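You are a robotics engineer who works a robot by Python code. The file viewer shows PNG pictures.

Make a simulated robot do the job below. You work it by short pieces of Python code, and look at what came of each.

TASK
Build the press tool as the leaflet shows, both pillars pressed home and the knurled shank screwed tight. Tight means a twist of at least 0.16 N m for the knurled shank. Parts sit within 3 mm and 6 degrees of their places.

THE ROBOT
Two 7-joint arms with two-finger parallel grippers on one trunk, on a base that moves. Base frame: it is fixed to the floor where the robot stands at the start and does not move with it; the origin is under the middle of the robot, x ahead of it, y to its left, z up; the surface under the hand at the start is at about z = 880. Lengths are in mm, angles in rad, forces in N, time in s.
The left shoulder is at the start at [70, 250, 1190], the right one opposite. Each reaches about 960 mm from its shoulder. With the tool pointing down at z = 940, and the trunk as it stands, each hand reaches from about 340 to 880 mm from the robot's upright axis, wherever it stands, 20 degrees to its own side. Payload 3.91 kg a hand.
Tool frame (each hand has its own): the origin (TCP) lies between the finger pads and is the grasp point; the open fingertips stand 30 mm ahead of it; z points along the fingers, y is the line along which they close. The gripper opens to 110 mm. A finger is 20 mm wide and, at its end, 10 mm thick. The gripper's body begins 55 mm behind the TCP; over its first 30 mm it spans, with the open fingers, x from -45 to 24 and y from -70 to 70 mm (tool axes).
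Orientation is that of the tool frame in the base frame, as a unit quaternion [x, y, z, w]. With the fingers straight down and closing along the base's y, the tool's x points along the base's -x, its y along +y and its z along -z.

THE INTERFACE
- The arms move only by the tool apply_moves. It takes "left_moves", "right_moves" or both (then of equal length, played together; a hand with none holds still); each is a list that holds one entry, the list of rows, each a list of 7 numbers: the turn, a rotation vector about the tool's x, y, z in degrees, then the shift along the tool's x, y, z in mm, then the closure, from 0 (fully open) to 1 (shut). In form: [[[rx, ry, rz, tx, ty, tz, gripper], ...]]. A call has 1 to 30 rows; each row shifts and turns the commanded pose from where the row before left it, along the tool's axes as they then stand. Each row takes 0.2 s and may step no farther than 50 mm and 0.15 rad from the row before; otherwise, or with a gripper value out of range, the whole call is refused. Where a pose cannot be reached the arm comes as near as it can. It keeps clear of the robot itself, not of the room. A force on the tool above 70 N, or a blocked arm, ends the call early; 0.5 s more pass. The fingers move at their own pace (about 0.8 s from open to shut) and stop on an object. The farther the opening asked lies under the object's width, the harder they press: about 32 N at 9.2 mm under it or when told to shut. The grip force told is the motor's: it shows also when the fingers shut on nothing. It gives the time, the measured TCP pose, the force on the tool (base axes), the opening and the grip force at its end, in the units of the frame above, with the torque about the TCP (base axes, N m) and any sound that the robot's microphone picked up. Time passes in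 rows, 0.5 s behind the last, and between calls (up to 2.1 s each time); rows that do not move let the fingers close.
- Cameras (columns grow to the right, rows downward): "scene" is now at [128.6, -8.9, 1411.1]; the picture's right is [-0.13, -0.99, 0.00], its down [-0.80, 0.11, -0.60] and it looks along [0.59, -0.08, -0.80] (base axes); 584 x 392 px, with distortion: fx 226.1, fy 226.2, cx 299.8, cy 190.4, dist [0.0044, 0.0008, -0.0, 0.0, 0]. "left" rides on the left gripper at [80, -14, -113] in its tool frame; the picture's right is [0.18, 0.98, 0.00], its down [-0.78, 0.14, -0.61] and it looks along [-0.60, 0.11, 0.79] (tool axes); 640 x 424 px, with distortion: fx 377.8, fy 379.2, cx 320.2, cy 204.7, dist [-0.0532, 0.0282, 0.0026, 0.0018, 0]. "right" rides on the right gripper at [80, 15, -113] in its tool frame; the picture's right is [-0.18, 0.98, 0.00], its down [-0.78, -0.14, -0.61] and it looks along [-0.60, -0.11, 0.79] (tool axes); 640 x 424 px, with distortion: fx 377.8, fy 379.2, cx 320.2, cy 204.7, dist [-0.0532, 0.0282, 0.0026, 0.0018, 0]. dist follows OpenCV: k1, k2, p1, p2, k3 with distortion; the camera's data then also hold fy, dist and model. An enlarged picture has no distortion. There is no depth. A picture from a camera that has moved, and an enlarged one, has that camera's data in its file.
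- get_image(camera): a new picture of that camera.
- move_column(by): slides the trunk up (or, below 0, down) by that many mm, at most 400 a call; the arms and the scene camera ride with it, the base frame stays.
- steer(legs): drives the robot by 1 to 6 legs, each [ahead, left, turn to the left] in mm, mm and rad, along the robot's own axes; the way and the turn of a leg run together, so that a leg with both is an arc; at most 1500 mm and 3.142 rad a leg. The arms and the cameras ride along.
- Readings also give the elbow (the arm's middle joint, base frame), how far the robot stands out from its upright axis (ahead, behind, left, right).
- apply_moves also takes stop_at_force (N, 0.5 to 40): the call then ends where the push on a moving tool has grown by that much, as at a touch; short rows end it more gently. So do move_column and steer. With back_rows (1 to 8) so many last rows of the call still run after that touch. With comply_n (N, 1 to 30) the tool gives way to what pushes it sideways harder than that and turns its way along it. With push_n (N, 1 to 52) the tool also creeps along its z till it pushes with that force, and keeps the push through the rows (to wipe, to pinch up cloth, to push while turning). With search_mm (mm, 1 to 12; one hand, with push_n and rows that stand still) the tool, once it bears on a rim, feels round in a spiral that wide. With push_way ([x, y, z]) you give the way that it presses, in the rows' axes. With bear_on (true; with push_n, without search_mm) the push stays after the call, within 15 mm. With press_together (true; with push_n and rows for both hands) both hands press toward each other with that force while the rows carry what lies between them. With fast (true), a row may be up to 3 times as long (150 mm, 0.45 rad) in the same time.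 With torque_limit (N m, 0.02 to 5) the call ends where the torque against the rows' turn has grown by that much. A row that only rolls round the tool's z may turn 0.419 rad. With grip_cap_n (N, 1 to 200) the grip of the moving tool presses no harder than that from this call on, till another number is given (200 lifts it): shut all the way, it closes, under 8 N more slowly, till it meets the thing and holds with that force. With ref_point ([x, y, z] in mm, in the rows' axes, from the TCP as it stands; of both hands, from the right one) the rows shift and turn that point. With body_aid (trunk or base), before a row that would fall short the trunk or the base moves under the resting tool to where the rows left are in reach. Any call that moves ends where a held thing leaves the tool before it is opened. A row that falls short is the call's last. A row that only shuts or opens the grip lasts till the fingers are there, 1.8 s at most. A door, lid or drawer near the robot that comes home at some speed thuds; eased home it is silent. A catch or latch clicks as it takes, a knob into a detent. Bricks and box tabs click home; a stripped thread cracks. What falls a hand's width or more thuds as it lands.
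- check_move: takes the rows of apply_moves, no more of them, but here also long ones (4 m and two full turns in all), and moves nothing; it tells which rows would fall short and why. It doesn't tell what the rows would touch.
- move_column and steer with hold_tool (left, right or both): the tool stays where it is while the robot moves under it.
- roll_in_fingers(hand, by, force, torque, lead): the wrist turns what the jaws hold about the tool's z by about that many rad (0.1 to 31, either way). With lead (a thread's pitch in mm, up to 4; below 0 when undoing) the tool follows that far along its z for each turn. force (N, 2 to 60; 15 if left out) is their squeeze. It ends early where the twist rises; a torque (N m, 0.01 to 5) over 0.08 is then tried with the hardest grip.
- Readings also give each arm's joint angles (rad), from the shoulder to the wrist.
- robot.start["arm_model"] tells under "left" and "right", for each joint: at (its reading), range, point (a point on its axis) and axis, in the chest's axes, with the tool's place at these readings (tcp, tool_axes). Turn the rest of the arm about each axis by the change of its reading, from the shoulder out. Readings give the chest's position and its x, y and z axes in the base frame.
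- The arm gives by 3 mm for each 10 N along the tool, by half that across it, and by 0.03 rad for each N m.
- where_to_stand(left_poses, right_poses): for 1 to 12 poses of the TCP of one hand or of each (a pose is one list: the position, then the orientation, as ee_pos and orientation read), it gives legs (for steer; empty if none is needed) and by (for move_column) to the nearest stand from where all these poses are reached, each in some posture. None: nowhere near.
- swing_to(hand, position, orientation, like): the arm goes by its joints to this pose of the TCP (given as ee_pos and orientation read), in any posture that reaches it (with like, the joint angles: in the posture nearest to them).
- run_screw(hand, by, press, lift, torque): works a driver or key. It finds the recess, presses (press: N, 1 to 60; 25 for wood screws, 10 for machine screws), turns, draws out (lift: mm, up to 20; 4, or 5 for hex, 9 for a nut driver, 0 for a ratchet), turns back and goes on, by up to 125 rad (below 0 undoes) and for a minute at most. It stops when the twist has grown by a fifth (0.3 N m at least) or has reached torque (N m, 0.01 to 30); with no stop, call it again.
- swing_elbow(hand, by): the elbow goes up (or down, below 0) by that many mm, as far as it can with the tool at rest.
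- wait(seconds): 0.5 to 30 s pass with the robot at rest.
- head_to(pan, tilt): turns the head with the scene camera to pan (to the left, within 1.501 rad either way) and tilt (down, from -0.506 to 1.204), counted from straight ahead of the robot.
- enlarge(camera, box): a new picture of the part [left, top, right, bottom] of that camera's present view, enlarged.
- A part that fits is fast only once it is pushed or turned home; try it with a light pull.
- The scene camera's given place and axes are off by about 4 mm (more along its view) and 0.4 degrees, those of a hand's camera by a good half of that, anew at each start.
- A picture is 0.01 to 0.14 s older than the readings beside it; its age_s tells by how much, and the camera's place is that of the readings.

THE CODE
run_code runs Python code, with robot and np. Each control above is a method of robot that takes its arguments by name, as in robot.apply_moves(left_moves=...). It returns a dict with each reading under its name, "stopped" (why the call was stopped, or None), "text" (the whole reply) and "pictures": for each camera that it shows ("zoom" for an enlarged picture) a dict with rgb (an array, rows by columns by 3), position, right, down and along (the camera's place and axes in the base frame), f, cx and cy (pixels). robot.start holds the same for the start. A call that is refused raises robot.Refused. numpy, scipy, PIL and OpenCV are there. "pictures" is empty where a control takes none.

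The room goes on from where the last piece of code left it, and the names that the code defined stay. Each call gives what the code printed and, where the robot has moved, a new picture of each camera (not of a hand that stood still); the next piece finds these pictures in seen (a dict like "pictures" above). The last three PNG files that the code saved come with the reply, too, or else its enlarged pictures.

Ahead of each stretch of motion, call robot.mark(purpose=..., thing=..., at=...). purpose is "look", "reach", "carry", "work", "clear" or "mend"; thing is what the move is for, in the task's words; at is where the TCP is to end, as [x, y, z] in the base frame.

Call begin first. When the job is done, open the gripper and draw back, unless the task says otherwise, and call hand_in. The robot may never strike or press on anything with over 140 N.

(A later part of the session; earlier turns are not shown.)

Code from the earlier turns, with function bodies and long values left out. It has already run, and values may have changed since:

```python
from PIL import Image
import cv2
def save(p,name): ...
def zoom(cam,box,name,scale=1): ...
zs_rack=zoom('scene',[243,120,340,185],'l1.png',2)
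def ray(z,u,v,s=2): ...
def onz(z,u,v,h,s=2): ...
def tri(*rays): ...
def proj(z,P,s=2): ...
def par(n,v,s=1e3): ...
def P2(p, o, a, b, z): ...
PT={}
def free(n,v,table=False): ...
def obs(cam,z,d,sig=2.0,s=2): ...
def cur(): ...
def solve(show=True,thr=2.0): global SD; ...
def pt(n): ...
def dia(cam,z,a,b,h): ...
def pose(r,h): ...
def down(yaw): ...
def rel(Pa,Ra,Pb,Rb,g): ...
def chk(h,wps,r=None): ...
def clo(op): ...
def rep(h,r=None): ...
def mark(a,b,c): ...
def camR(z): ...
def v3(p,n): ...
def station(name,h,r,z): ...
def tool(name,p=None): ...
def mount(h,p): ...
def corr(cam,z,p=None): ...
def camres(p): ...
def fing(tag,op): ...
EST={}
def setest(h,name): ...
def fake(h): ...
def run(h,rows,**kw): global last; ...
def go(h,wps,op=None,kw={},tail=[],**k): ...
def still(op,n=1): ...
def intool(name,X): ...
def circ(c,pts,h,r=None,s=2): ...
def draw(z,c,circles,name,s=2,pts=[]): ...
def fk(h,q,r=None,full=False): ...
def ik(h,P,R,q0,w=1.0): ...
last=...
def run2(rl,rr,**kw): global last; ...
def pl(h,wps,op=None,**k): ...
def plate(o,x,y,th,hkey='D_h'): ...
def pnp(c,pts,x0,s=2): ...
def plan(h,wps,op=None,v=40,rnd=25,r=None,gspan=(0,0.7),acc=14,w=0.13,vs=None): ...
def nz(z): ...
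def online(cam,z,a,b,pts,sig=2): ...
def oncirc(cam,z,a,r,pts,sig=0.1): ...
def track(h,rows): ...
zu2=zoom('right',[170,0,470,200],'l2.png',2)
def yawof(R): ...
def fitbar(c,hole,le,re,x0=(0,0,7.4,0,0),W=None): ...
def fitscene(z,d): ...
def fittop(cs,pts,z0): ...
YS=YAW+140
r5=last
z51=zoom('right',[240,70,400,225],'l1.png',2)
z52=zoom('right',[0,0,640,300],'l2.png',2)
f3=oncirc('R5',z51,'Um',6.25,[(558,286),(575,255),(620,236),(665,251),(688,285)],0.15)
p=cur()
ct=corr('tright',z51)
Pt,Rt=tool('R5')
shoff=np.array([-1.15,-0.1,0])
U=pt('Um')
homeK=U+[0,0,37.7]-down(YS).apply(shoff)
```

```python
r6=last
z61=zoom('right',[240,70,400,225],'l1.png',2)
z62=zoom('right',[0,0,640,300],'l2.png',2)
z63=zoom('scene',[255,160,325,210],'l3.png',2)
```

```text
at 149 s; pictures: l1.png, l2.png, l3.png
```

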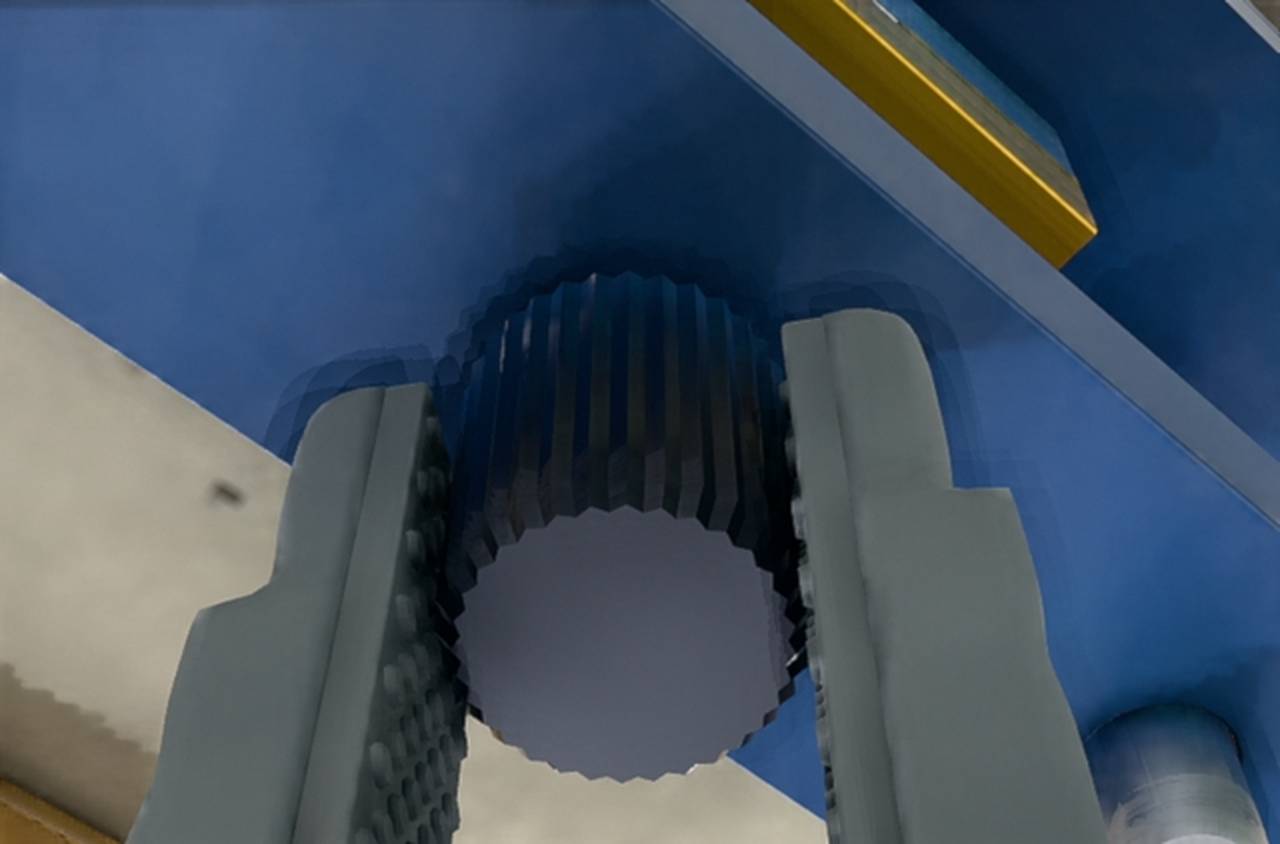

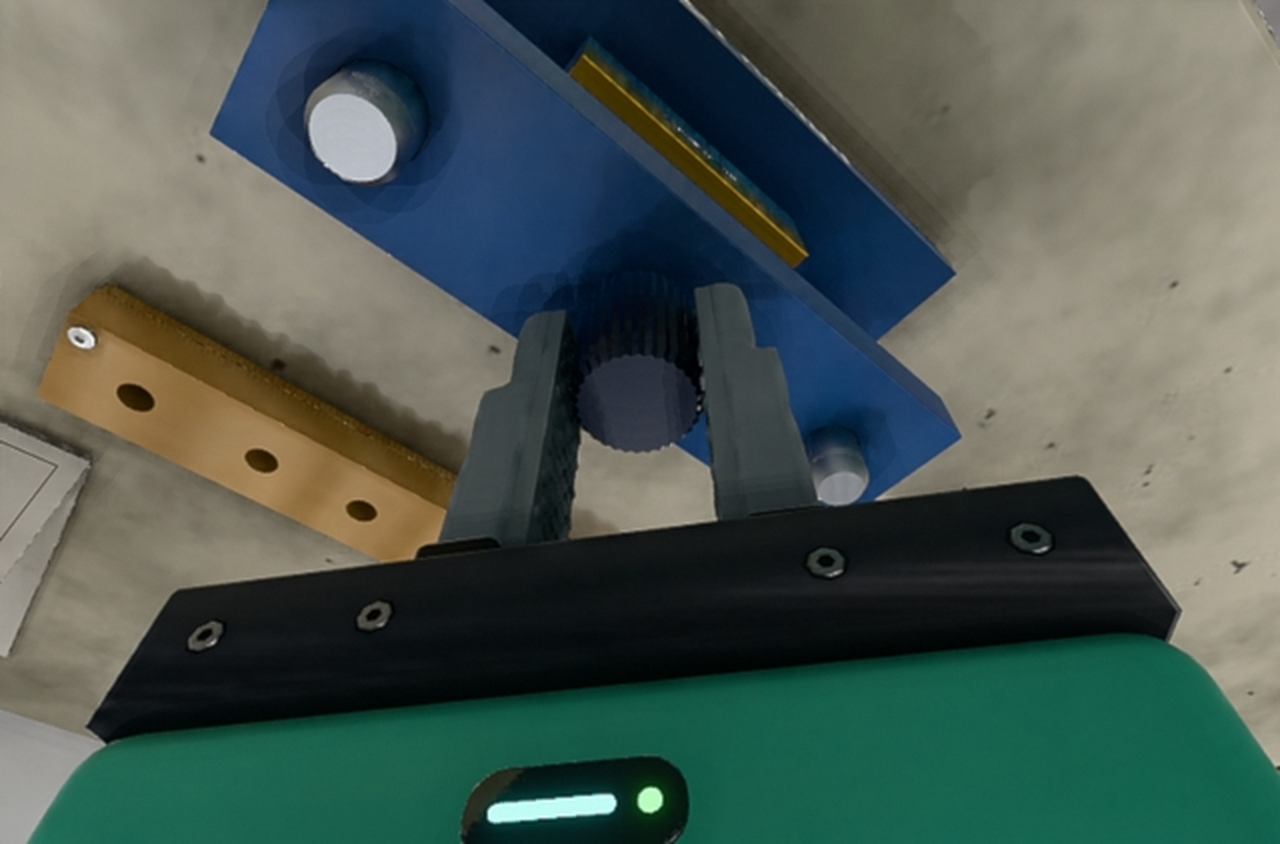

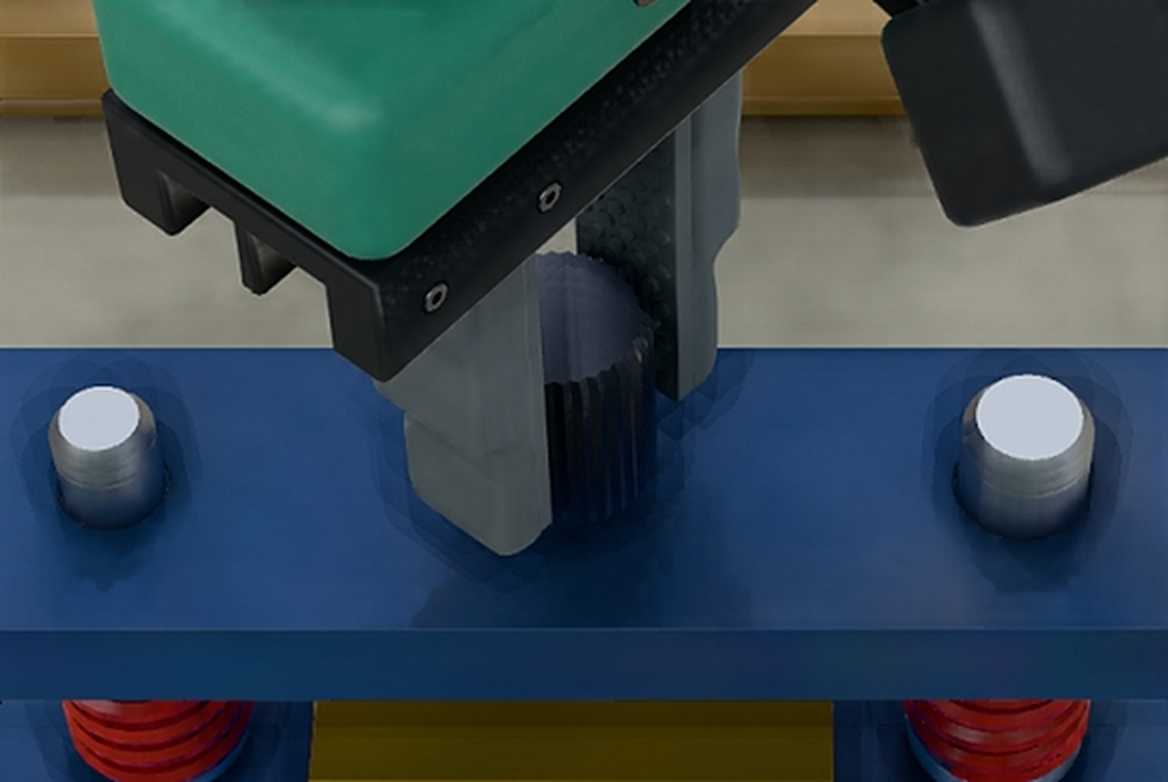

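```python
station('R6','right',r6,z61)
obs('R6',z62,dict(PRt=(351.5,137),UBR=(209,133),UFL=(961,436),BFL=(956,273),d1h=(361,510),d2h=(261,460),scrR=(82,338),PLt=(839,487)),1.5)
obs('R6',z61,dict(spC=(227,493)),3)
solve(False);p=cur()
print(tool('R6')[0],np.degrees(tool('R6')[1].as_matrix()[:2,2]),intool('R6',pt('Um')))
```

```text
rms 0.4418514683475637
  big scene YFRb [-4.19  0.82]
  big RK PLc [-1.58  8.56]
  big LX PLc [-0.62  6.32]
  big R5 HFL [-2.02 -5.86]
[ 446.04  -25.92 1020.24] [0.37 0.27] [-0.48  0.03 46.38]
at 149 s; pictures: none, as the robot has not moved
```

```python
try:
    run('right',[[0,0,10,0,0,0,1]]+[[0,0,21,0,0,0,1]]*12+[[0,0,12,0,0,0,1]],push_n=5,ref_point=[-0.95,-0.05,0],torque_limit=0.15)
except robot.Refused as e: print('refused',e)
print(last['text'].split('right_ee_pos')[1][:900])
```

```text
t=152.4 right P=[ 447.4  -26.4 1018. ] yaw=-51.70 tilt=[-0.16  0.2 ] F=[0.3, 1.0, 1.4] T=[0.02, 0.18, 0.04] op=27.3 grip=32.2 stopped=None
    right joints allow a turn about the tool's z of : [0.524, -5.411]
   reading - planned [ 1.7  1.  -0.6]
: [447.4, -26.4, 1018.0]
right_orientation: [0.9, -0.436, -0.002, -0.001]
right_ft_force: [0.3, 1.0, 1.4]
right_torque: [0.02, 0.18, 0.04]
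right_opening: 27.3
right_finger_force: 32.2
right_joint angles: [1.693, 0.428, -1.648, 2.051, -1.487, 1.492, 2.519]
right_elbow: [441.7, -394.3, 1234.0]
right joints allow a turn about the tool's z of: [0.524, -5.411]
trunk travel left (down, up): [-627.0, 313.0]
robot x, y, heading: [0.2, -4.2, 0.002]
stands out: [549.0, 290.0, 666.0, 463.0]
chest position: [5.0, 1.2, 1190.9]
chest axes: [[1.0, -0.0001, -0.0036], [0.0001, 1.0, -0.0009], [0.0036, 0.0009, 1.0]]
head pan, tilt: [-0.133, 0.93]
at 152 s; pictures: scene, right
```

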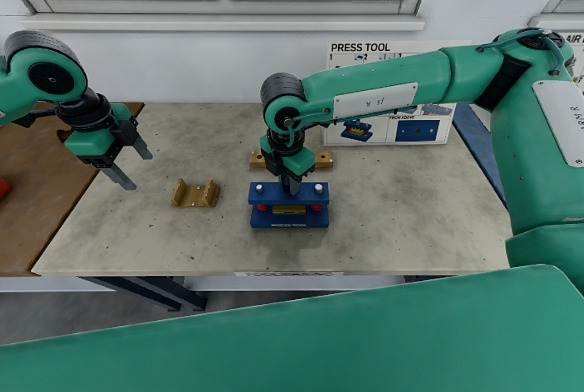

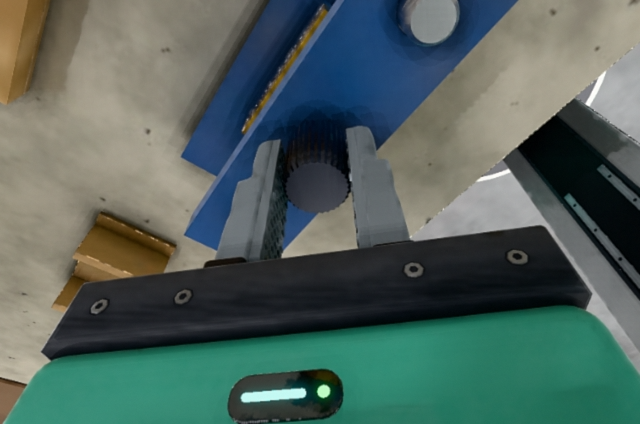

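```python
r7=last
z71=zoom('right',[240,70,400,225],'l1.png',2)
z72=zoom('right',[0,0,640,300],'l2.png',2)
z73=zoom('scene',[255,160,325,210],'l3.png',2)
```

```text
at 152 s; pictures: l1.png, l2.png, l3.png
```

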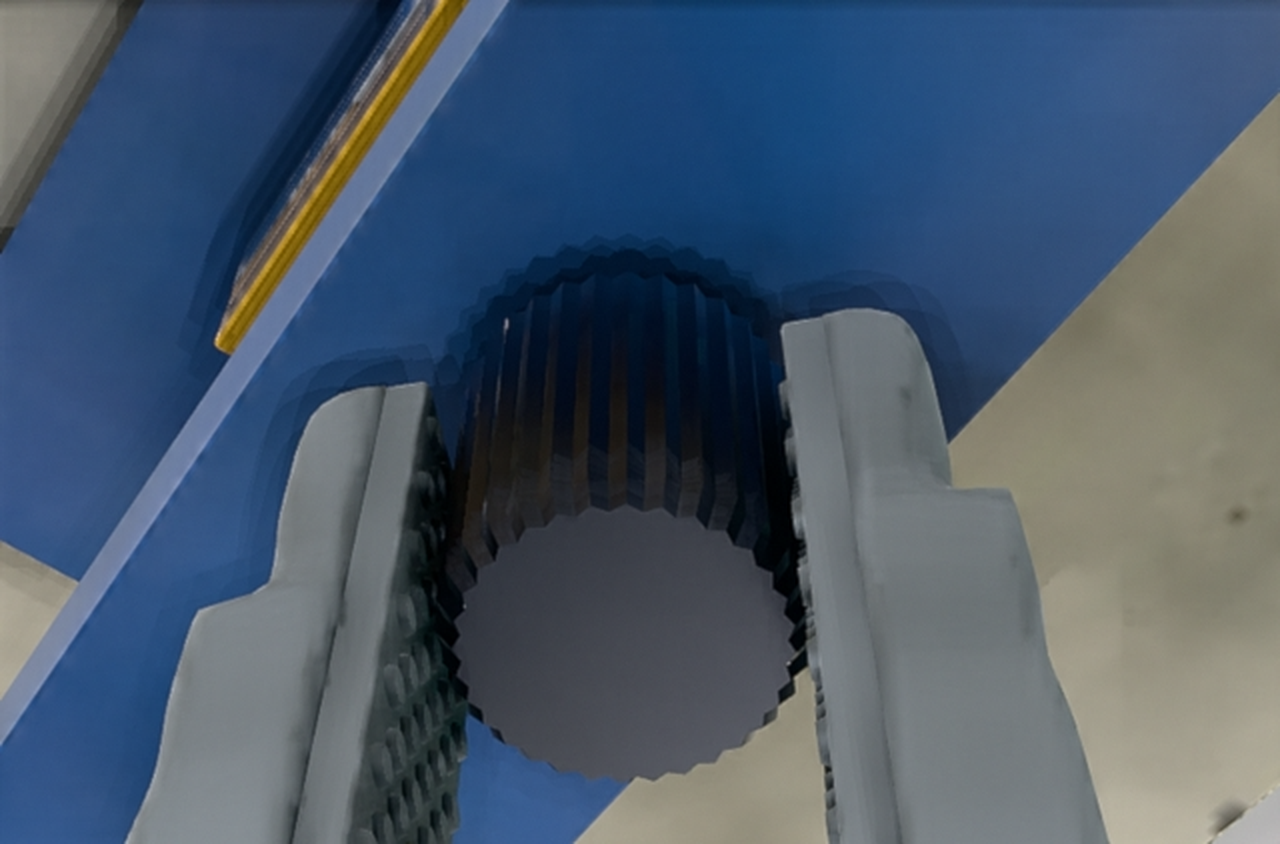

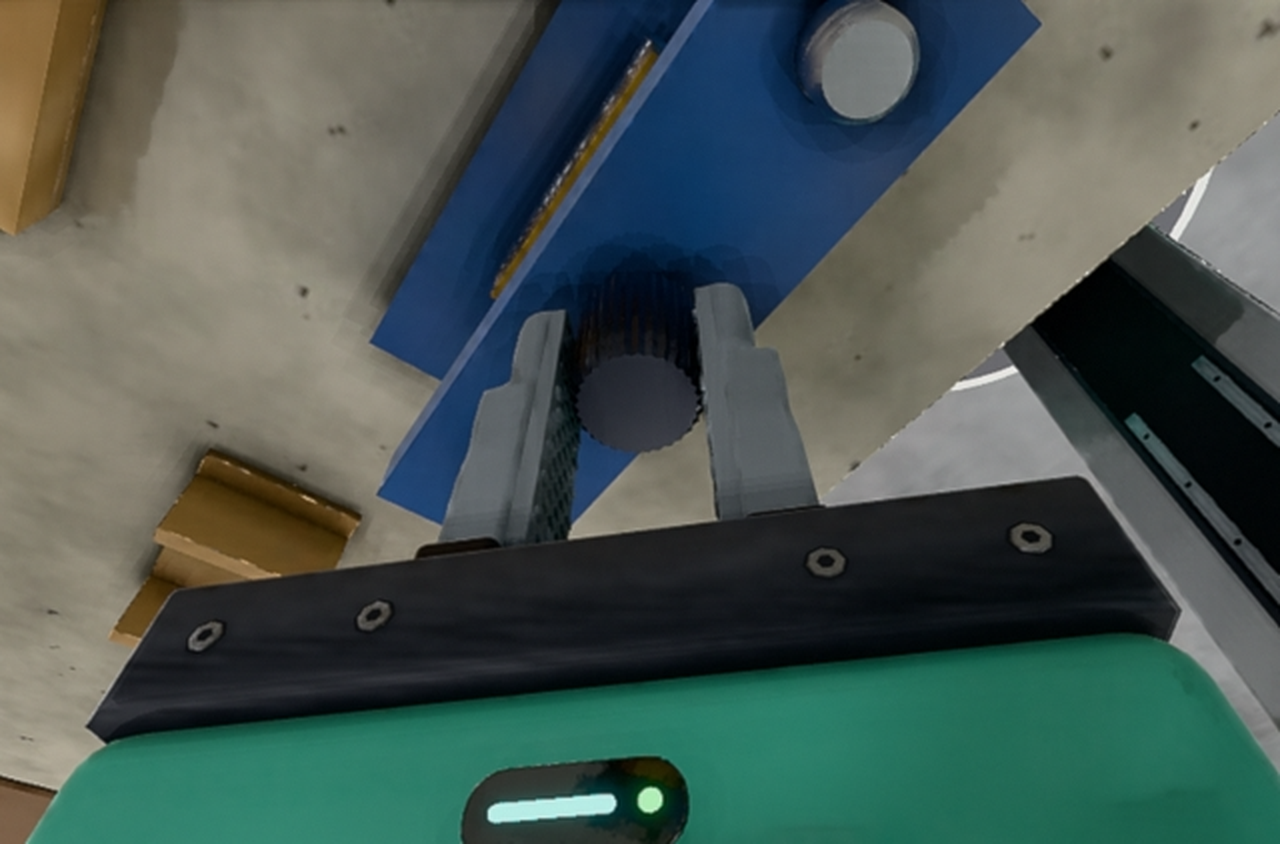

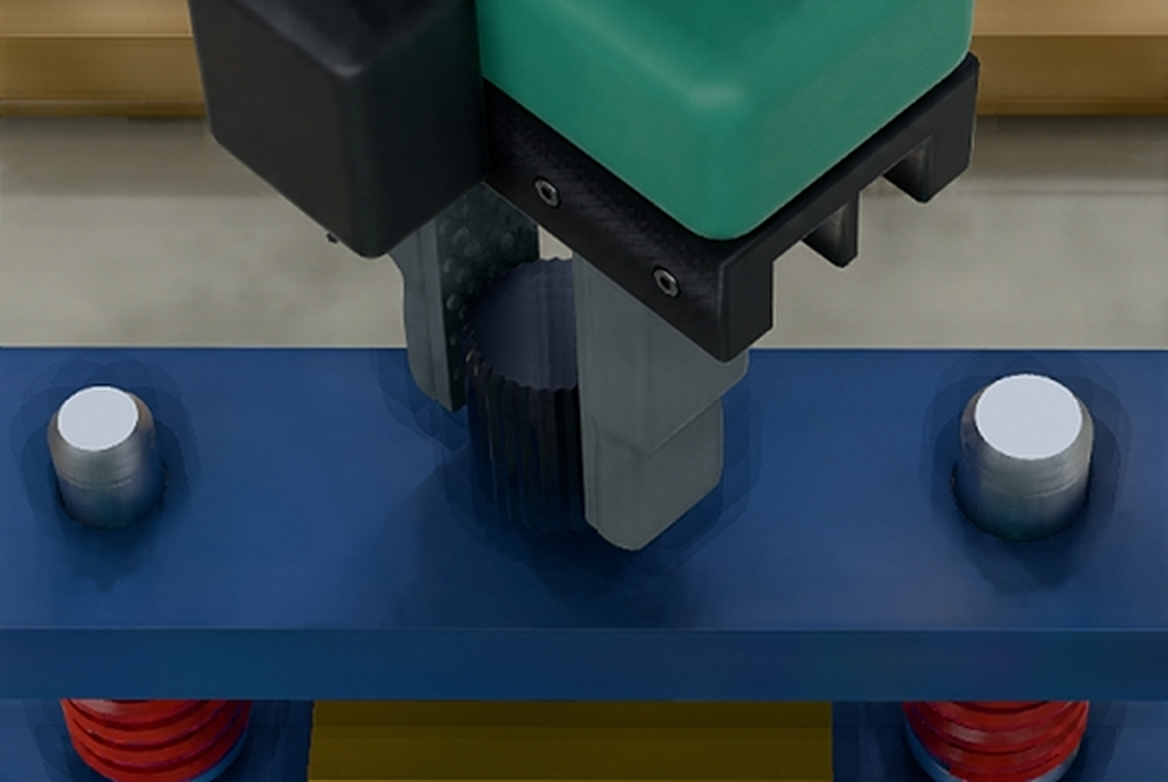

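```python
station('R7','right',r7,z71)
obs('R7',z72,dict(PRt=(867,66),UFR=(1042,24),UBL=(377,494),BBL=(370,342),spA=(303,291)),1.5)
obs('R7',z71,dict(HBL=(215,346)),3)
solve(False);p=cur()
print(tool('R7')[0],np.degrees(tool('R7')[1].as_matrix()[:2,2]),intool('R7',pt('Um')),intool('R6',pt('Um')))
```

```text
rms 0.4597002956998124
  big scene YFRb [-4.71  1.2 ]
  big RK PLc [-1.54  8.86]
  big LX PLc [-0.44  6.27]
[ 447.02  -25.82 1018.27] [-0.04  0.22] [-0.52  0.08 44.33] [-0.43  0.09 46.29]
at 152 s; pictures: none, as the robot has not moved
```

```python
EST['right']=tool('R7');P,R=EST['right']
C=pt('Um');C=np.array([C[0],C[1],P[2]])+R.apply([-0.2,0,0]);print(C-P)
d=R.inv().apply(C-P)
rows=[[0,0,0,float(d[0]),float(d[1]),0,clo(37)]]
run('right',still(37,1)+rows+[[0,0,-12,0,0,0,clo(37)]]+[[0,0,-23,0,0,0,clo(37)]]*7+[[0,0,-12,0,0,0,clo(37)]])
last=robot.roll_in_fingers(hand='right',by=31,force=20,torque=0.24,lead=1.75)
rep('right');print(last['text'].split('right_ee_pos')[1])
```

```text
[-0.54  0.69  0.  ]
t=155.2 right P=[ 447.4  -25.5 1016.2] yaw=133.48 tilt=[-0.05 -0.11] F=[0.6, -0.6, 0.3] T=[0.01, 0.03, -0.02] op=37.2 grip=0.0 stopped=None
    right joints allow a turn about the tool's z of : [3.665, -2.269]
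   reading - planned [ 0.92 -0.37 -2.07]
t=227.7 right P=[ 446.6  -26.6 1011.9] yaw=99.08 tilt=[-0.19  0.31] F=[0.2, 0.1, 0.0] T=[0.02, -0.02, 0.01] op=43.2 grip=0.0 stopped=the twist at the wrist rose to the torque asked for
    left_mean force : [-0.13, -0.06, 0.11]
    right_mean force : [0.13, 0.01, -0.14]
    fingers rolled : 20.159
    strokes : 9
: [446.6, -26.6, 1011.9]
right_orientation: [0.649, 0.761, 0.001, -0.003]
right_ft_force: [0.2, 0.1, 0.0]
right_mean force: [0.13, 0.01, -0.14]
right_torque: [0.02, -0.02, 0.01]
right_opening: 43.2
right_finger_force: 0.0
right_joint angles: [1.433, 0.415, -1.391, 2.051, -1.627, 1.733, -0.11]
right_elbow: [438.7, -393.4, 1145.2]
trunk travel left (down, up): [-626.0, 314.0]
robot x, y, heading: [0.2, -4.2, 0.002]
stands out: [549.0, 290.0, 666.0, 462.0]
chest position: [4.9, 0.9, 1190.4]
chest axes: [[1.0, 0.0, -0.0037], [0.0, 1.0, -0.001], [0.0037, 0.001, 1.0]]
head pan, tilt: [-0.133, 0.93]
fingers rolled: 20.159
strokes: 9
stopped: the twist at the wrist rose to the torque asked for
at 228 s; pictures: scene, right
```

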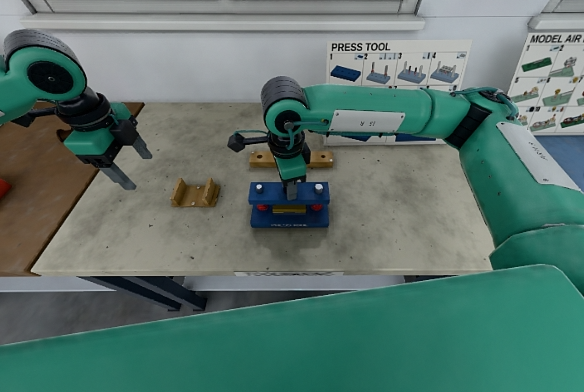

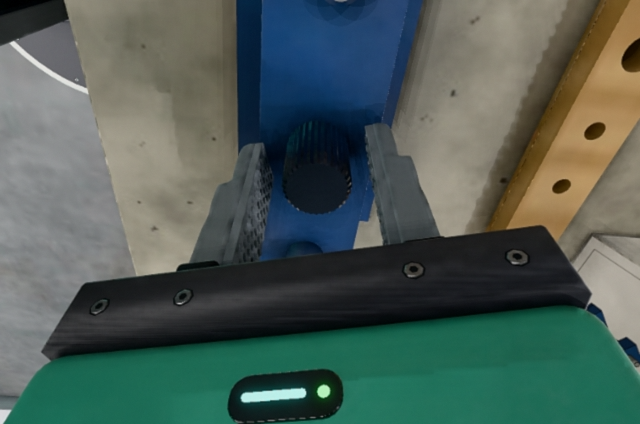

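```python
r8=last
z81=zoom('right',[240,70,400,225],'l1.png',2)
z82=zoom('right',[0,0,640,300],'l2.png',2)
z83=zoom('scene',[235,160,345,235],'l3.png',2)
```

```text
at 228 s; pictures: l1.png, l2.png, l3.png
```

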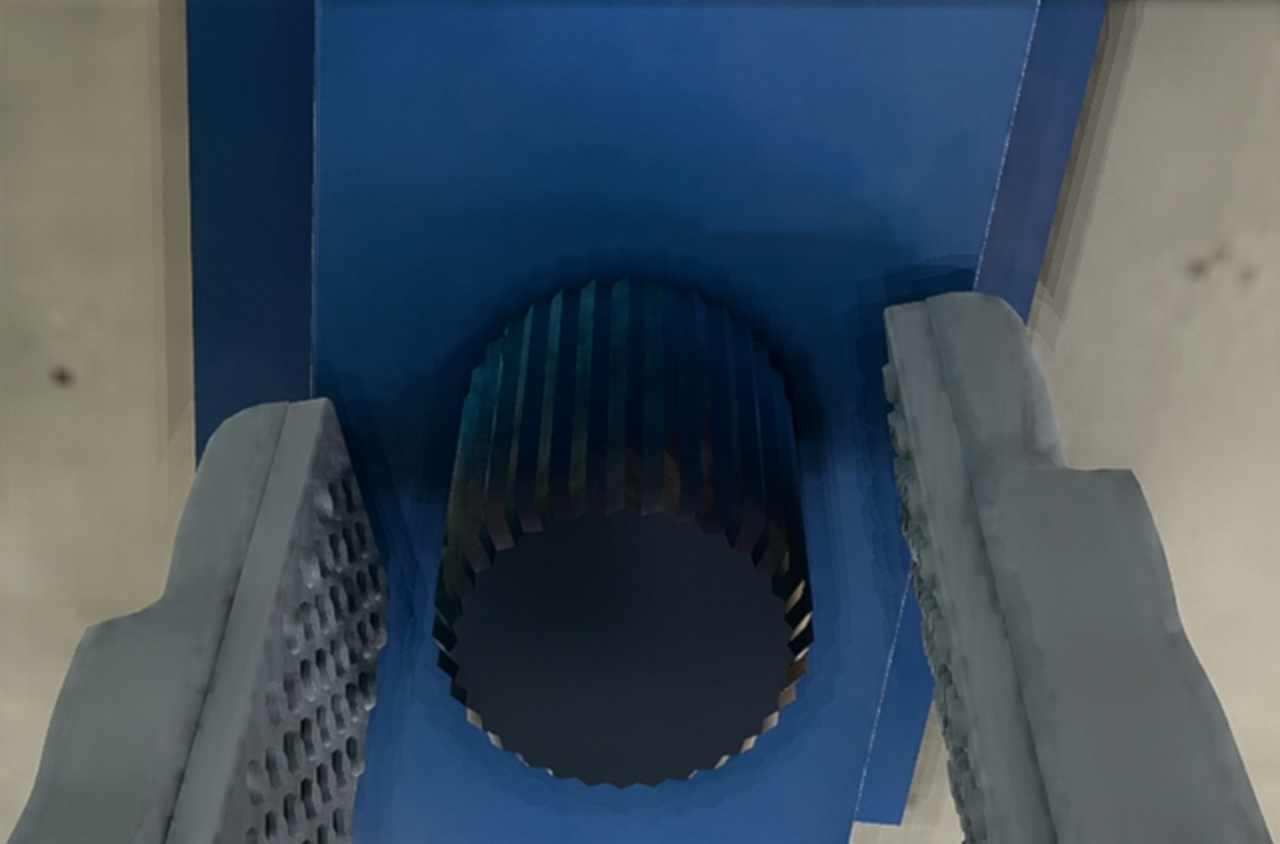

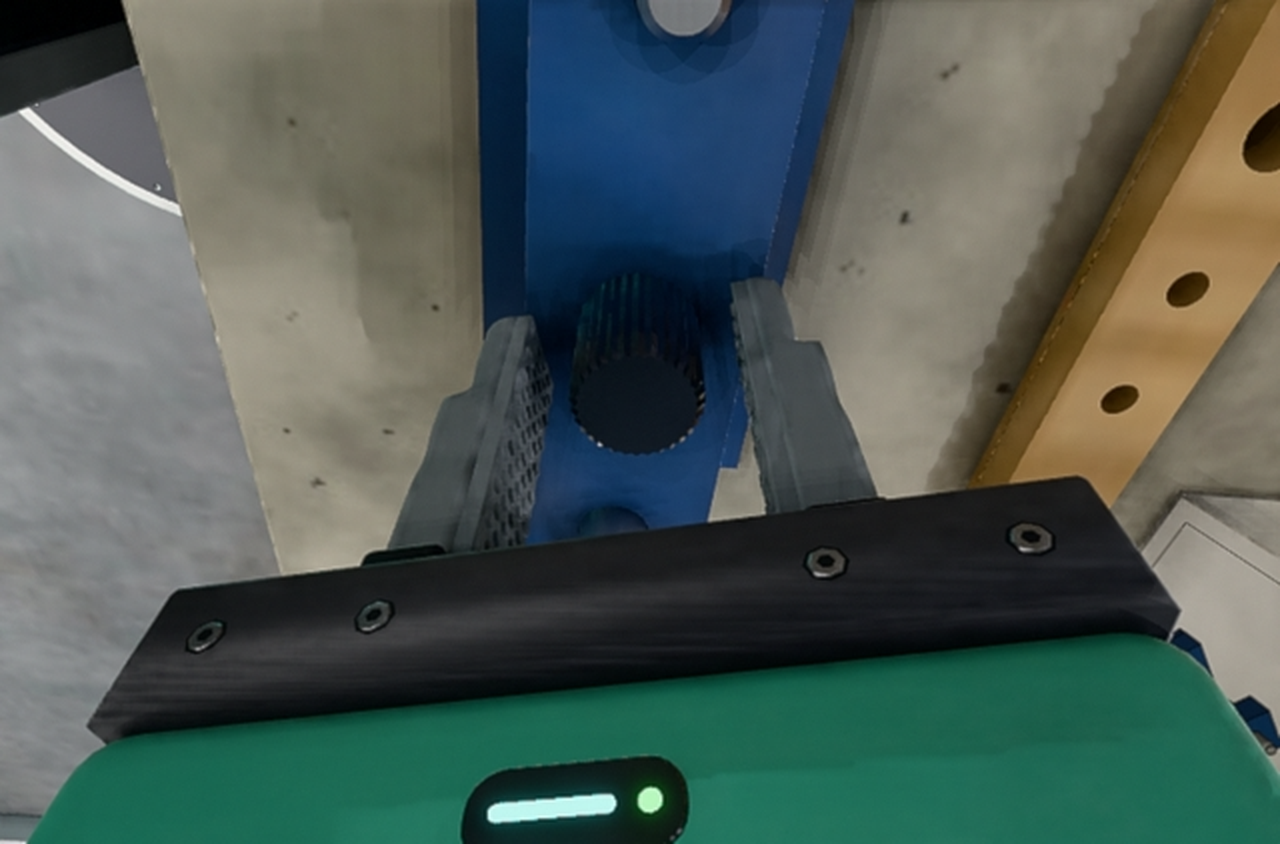

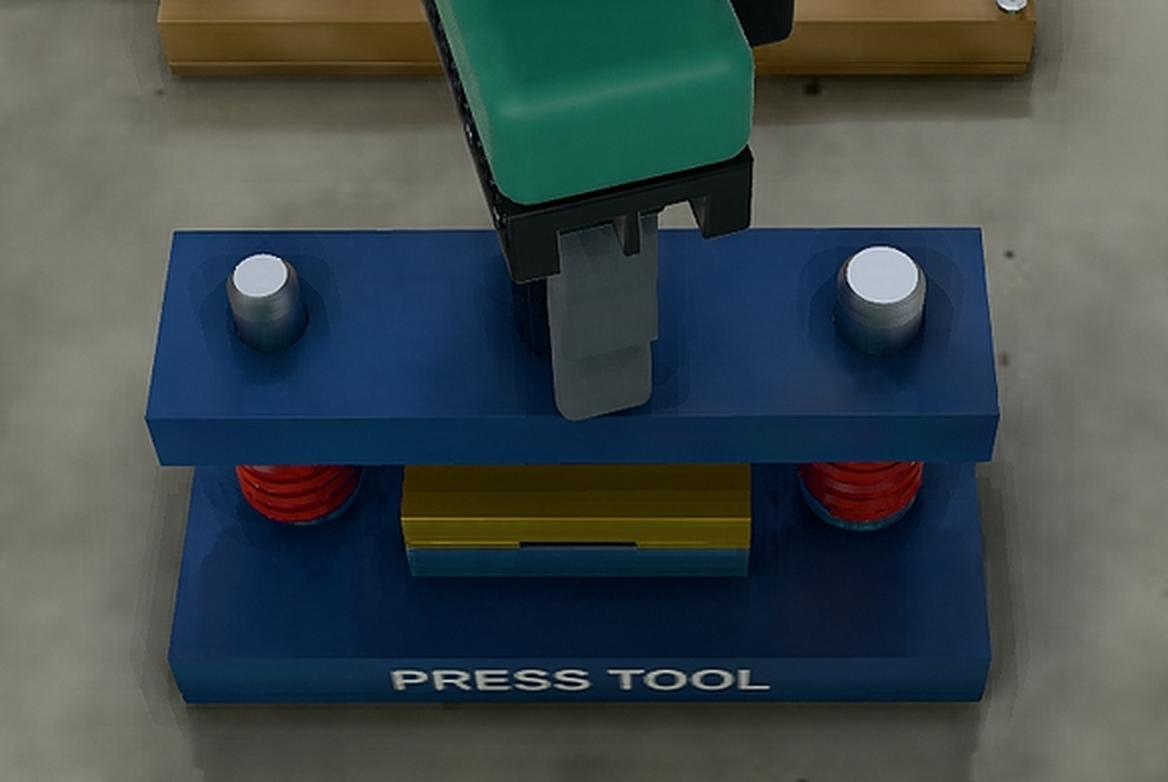

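```python
station('R8','right',r8,z81)
obs('R8',z82,dict(d1h=(1188,289),d2h=(1120,399),spC=(906,217)),1.5);obs('R8',z81,dict(BBR=(901,824)),3)
f1=online('R8',z81,'BFL','BFR',[(187,4),(196,465)],3);f2=online('R8',z81,'BBL','BBR',[(1107,4),(1028,320)],3)
f3=oncirc('R8',z82,'PLt','rtop',[(650,4),(661,26),(686,37),(711,25),(721,3)],0.2)
solve(False);p=cur()
u=intool('R8',pt('Um'));print(tool('R8')[0],u,np.array(f1(p)),np.array(f2(p)),np.array(f3(p)))
ct=corr('tright',z81)
for h in (u[2]-2,u[2]-1,u[2]): print(round(h,1),'bottom',circ(ct,[(474,372),(505,328),(556,293),(597,280),(630,278),(700,292),(760,340)],h,13.9),'top',circ(ct,[(453,640),(490,566),(553,523),(628,512),(710,532),(770,586),(790,660),(763,722),(697,768),(637,785),(557,774),(492,735)],h-33.2))
```

```text
rms 0.45847332716834555
  big scene YFRb [-4.73  1.2 ]
  big RK PLc [-1.52  8.93]
  big LX PLc [-0.45  6.36]
[ 446.59  -24.96 1012.18] [-0.53  0.04 38.24] [-0.06 -0.39] [-0.06  0.08] [-0.09 -0.11  0.38  0.47 -0.53]
36.2 bottom (array([-0.8 ,  0.15]), np.float64(0.13)) top (array([-0.38, -0.03, 12.05]), np.float64(0.21))
37.2 bottom (array([-1.25,  0.04]), np.float64(0.1)) top (array([-1.09, -0.17, 12.15]), np.float64(0.21))
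38.2 bottom (array([-1.69, -0.06]), np.float64(0.1)) top (array([-1.8 , -0.31, 12.25]), np.float64(0.21))
at 228 s; pictures: none, as the robot has not moved
```

```python
z84=zoom('scene',[255,160,325,210],'l3.png',2)
def boost(z,box,name,k=6):
    a=np.array(Image.fromarray(z['rgb']).resize((z['rgb'].shape[1]*2,z['rgb'].shape[0]*2),Image.LANCZOS)).astype(float)
    return (np.clip((a/110)**0.7,0,1)*255).astype(np.uint8)
def overlay(z,c,circs,box,name):
    a=boost(z,box,name);x0,y0,x1,y1=box;k=4
    im=cv2.resize(a[y0:y1,x0:x1],None,fx=k,fy=k,interpolation=cv2.INTER_CUBIC)
    for C,r,col in circs:
        for t in np.linspace(0,2*np.pi,60,endpoint=False):
            u=(proj(c,np.array(C)+[r*np.cos(t),r*np.sin(t),0])-[x0,y0]+0.5)*k-0.5;cv2.circle(im,(int(round(u[0])),int(round(u[1]))),2,col,-1)
    Image.fromarray(im).save(name)
U=pt('Um')
c7=fitscene(z73,dict(PLt=(98,418),PRt=(1028,416),HFL=(311,780)) if 0 else dict(PLt=(98,418),PRt=(1028,416)))
overlay(z73,c7,[(U+[0,0,6],14,(255,255,0)),(U+[0,0,6+33.2],12.3,(255,255,0))],(430,240,730,560),'l1.png')
c8=fitscene(z83,dict(PLt=(260,275),PRt=(883,274),UFL=(146,418),UFR=(999,415),UBL=(175,231),UBR=(981,228),BFL=(168,658),BFR=(991,657)))
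overlay(z83,c8,[(U,14,(255,255,0))],(480,220,700,400),'l2.png')
```

```text
scene fit [-0.3  -0.04  0.56  0.02 -0.01 -0.03] 0.2
scene fit [ 0.31  0.54 -0.15  0.    0.03 -0.03] 1.9
at 228 s; pictures: l3.png, l1.png, l2.png
```

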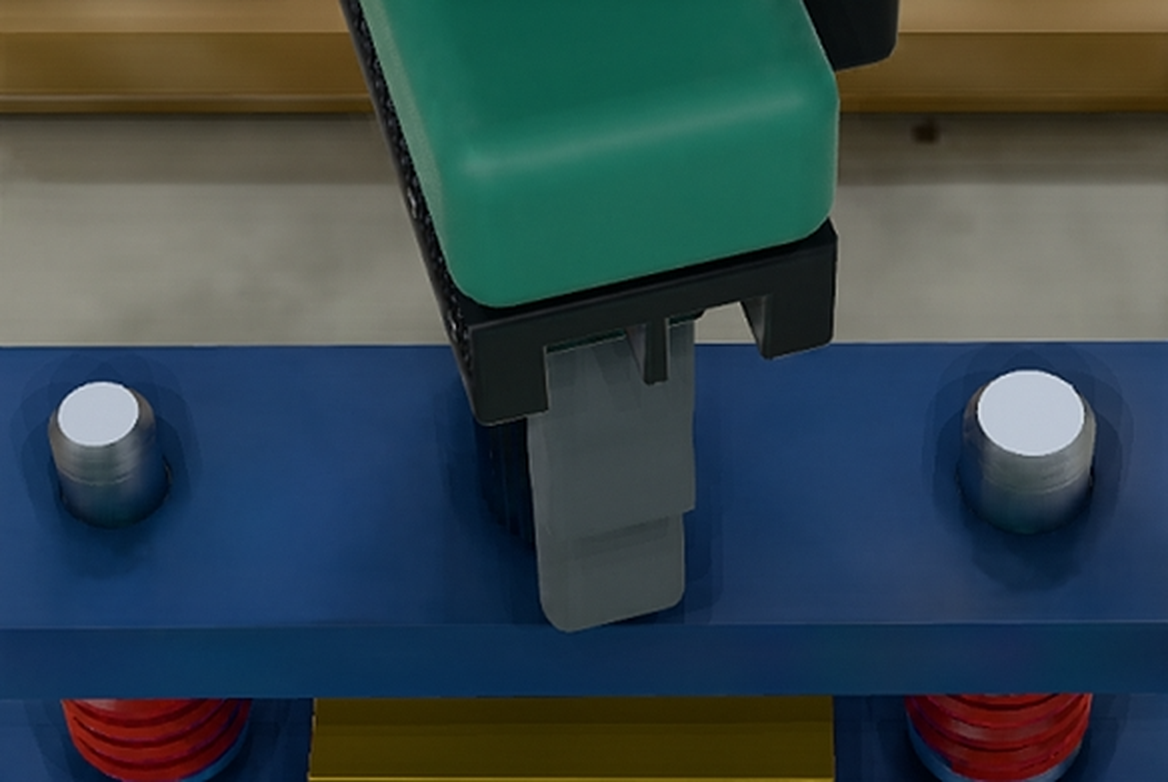

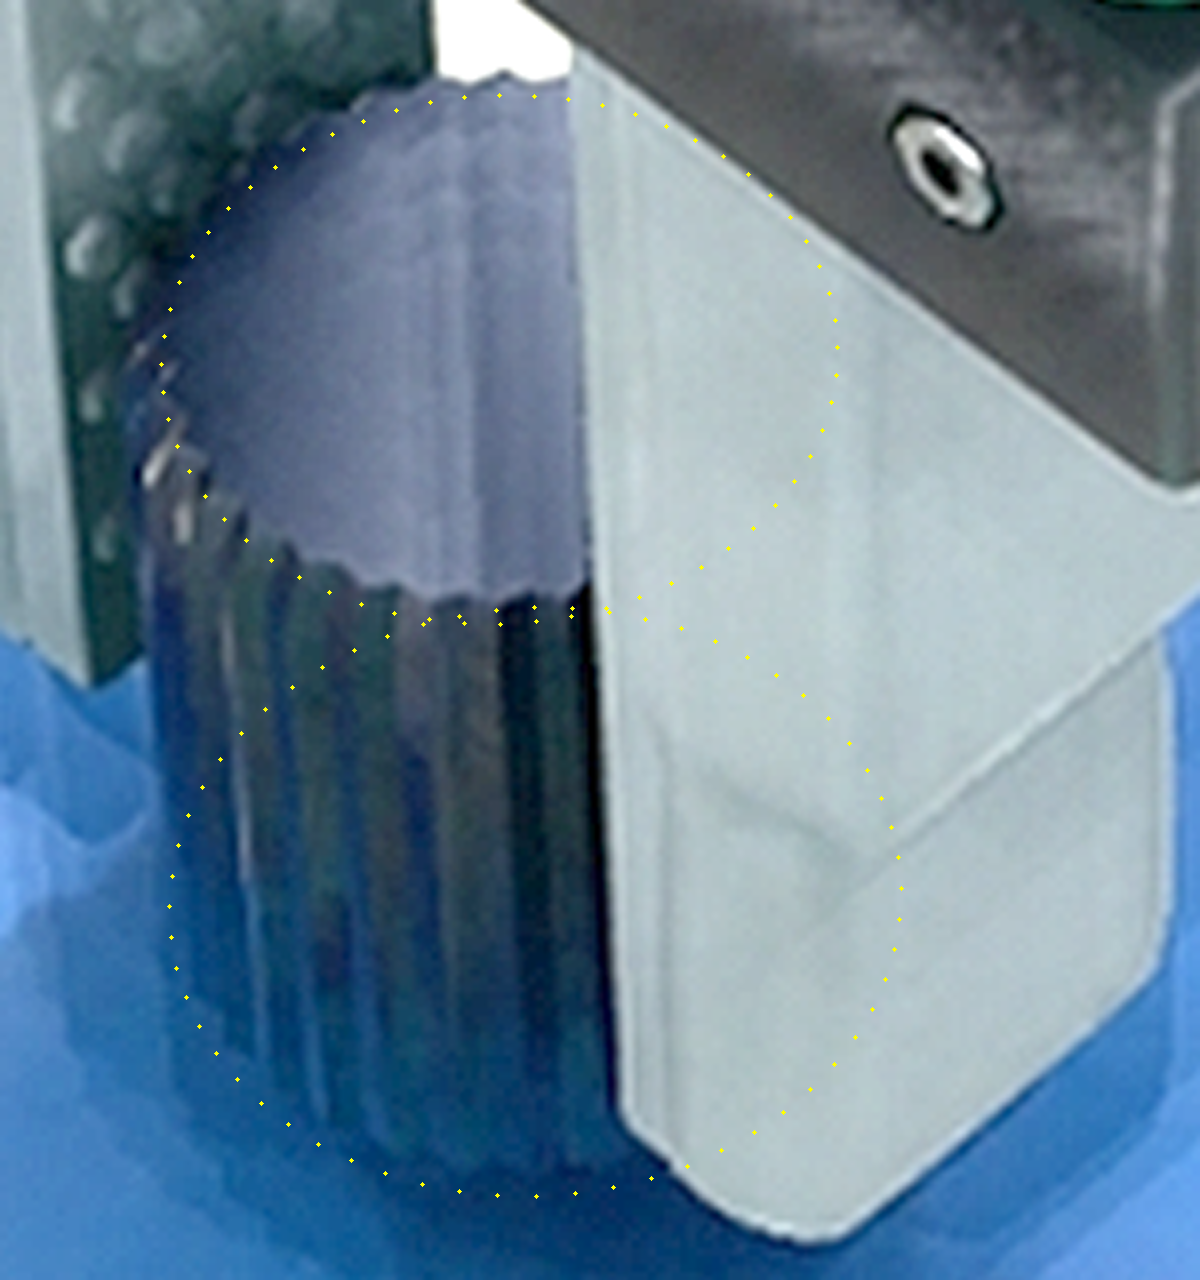

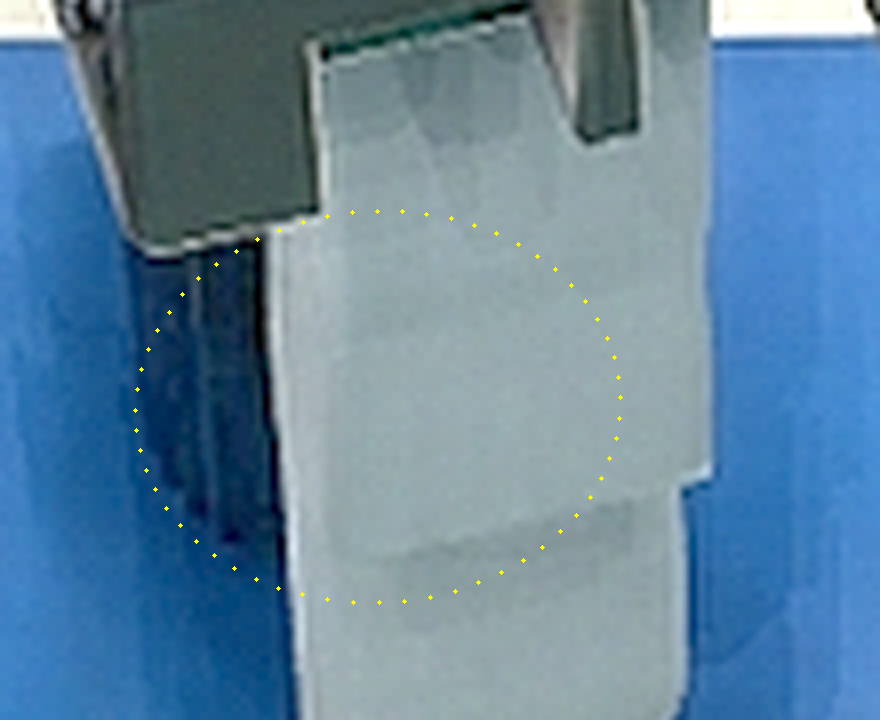

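```python
par('sh_a',-100,2);par('sh_b',0,1)
PT['sh']=lambda p:P2(p,'R',p['sh_a'],p['sh_b'],p['R_z'])
obs('R5',z52,dict(sh=(152.5,377)),1.5);obs('R6',z62,dict(sh=(135.5,397.5)),1.5)
solve(False);p=cur();print(pt('sh'),pt('s'),p['Sz']-p['R_z'],SD['Sz'],p['R_z'],p['U_z'])
c0=fitscene(zs_rack,dict(RFL=(73,505),RFR=(1086,504),RBR=(1072,374),RBL=(96,374),d1=(598,353),d2=(776,353),scrR=(1057,477)))
overlay(zs_rack,c0,[(pt('sh'),14,(255,255,0)),(pt('sh')+[0,0,33.2],12.3,(255,255,0))],(880,290,1080,500),'l1.png')
overlay(zu2,corr('RU',zu2),[(pt('sh'),14,(255,255,0)),(pt('sh')+[0,0,33.2],12.3,(255,255,0))],(500,340,800,690),'l2.png')
overlay(z81,corr('R8',z81),[(pt('Um'),14,(255,255,0)),(pt('Um')+[0,0,33.2],12.3,(255,255,0))],(420,250,840,810),'l3.png')
Image.open('l3.png').resize((840,1120)).save('l3.png')
```

```text
rms 0.457063367420763
  big scene YFRb [-4.73  1.2 ]
  big RK PLc [-1.52  8.93]
  big LX PLc [-0.45  6.36]
[ 617.05 -149.45  903.08] [ 617.1  -149.31  936.44] 33.35954482931379 1.008627946161902 903.0758296990036 973.9387482870612
scene fit [ 0.   -0.03 -0.57  0.01 -0.03  0.  ] 1.5
at 228 s; pictures: l1.png, l2.png, l3.png
```

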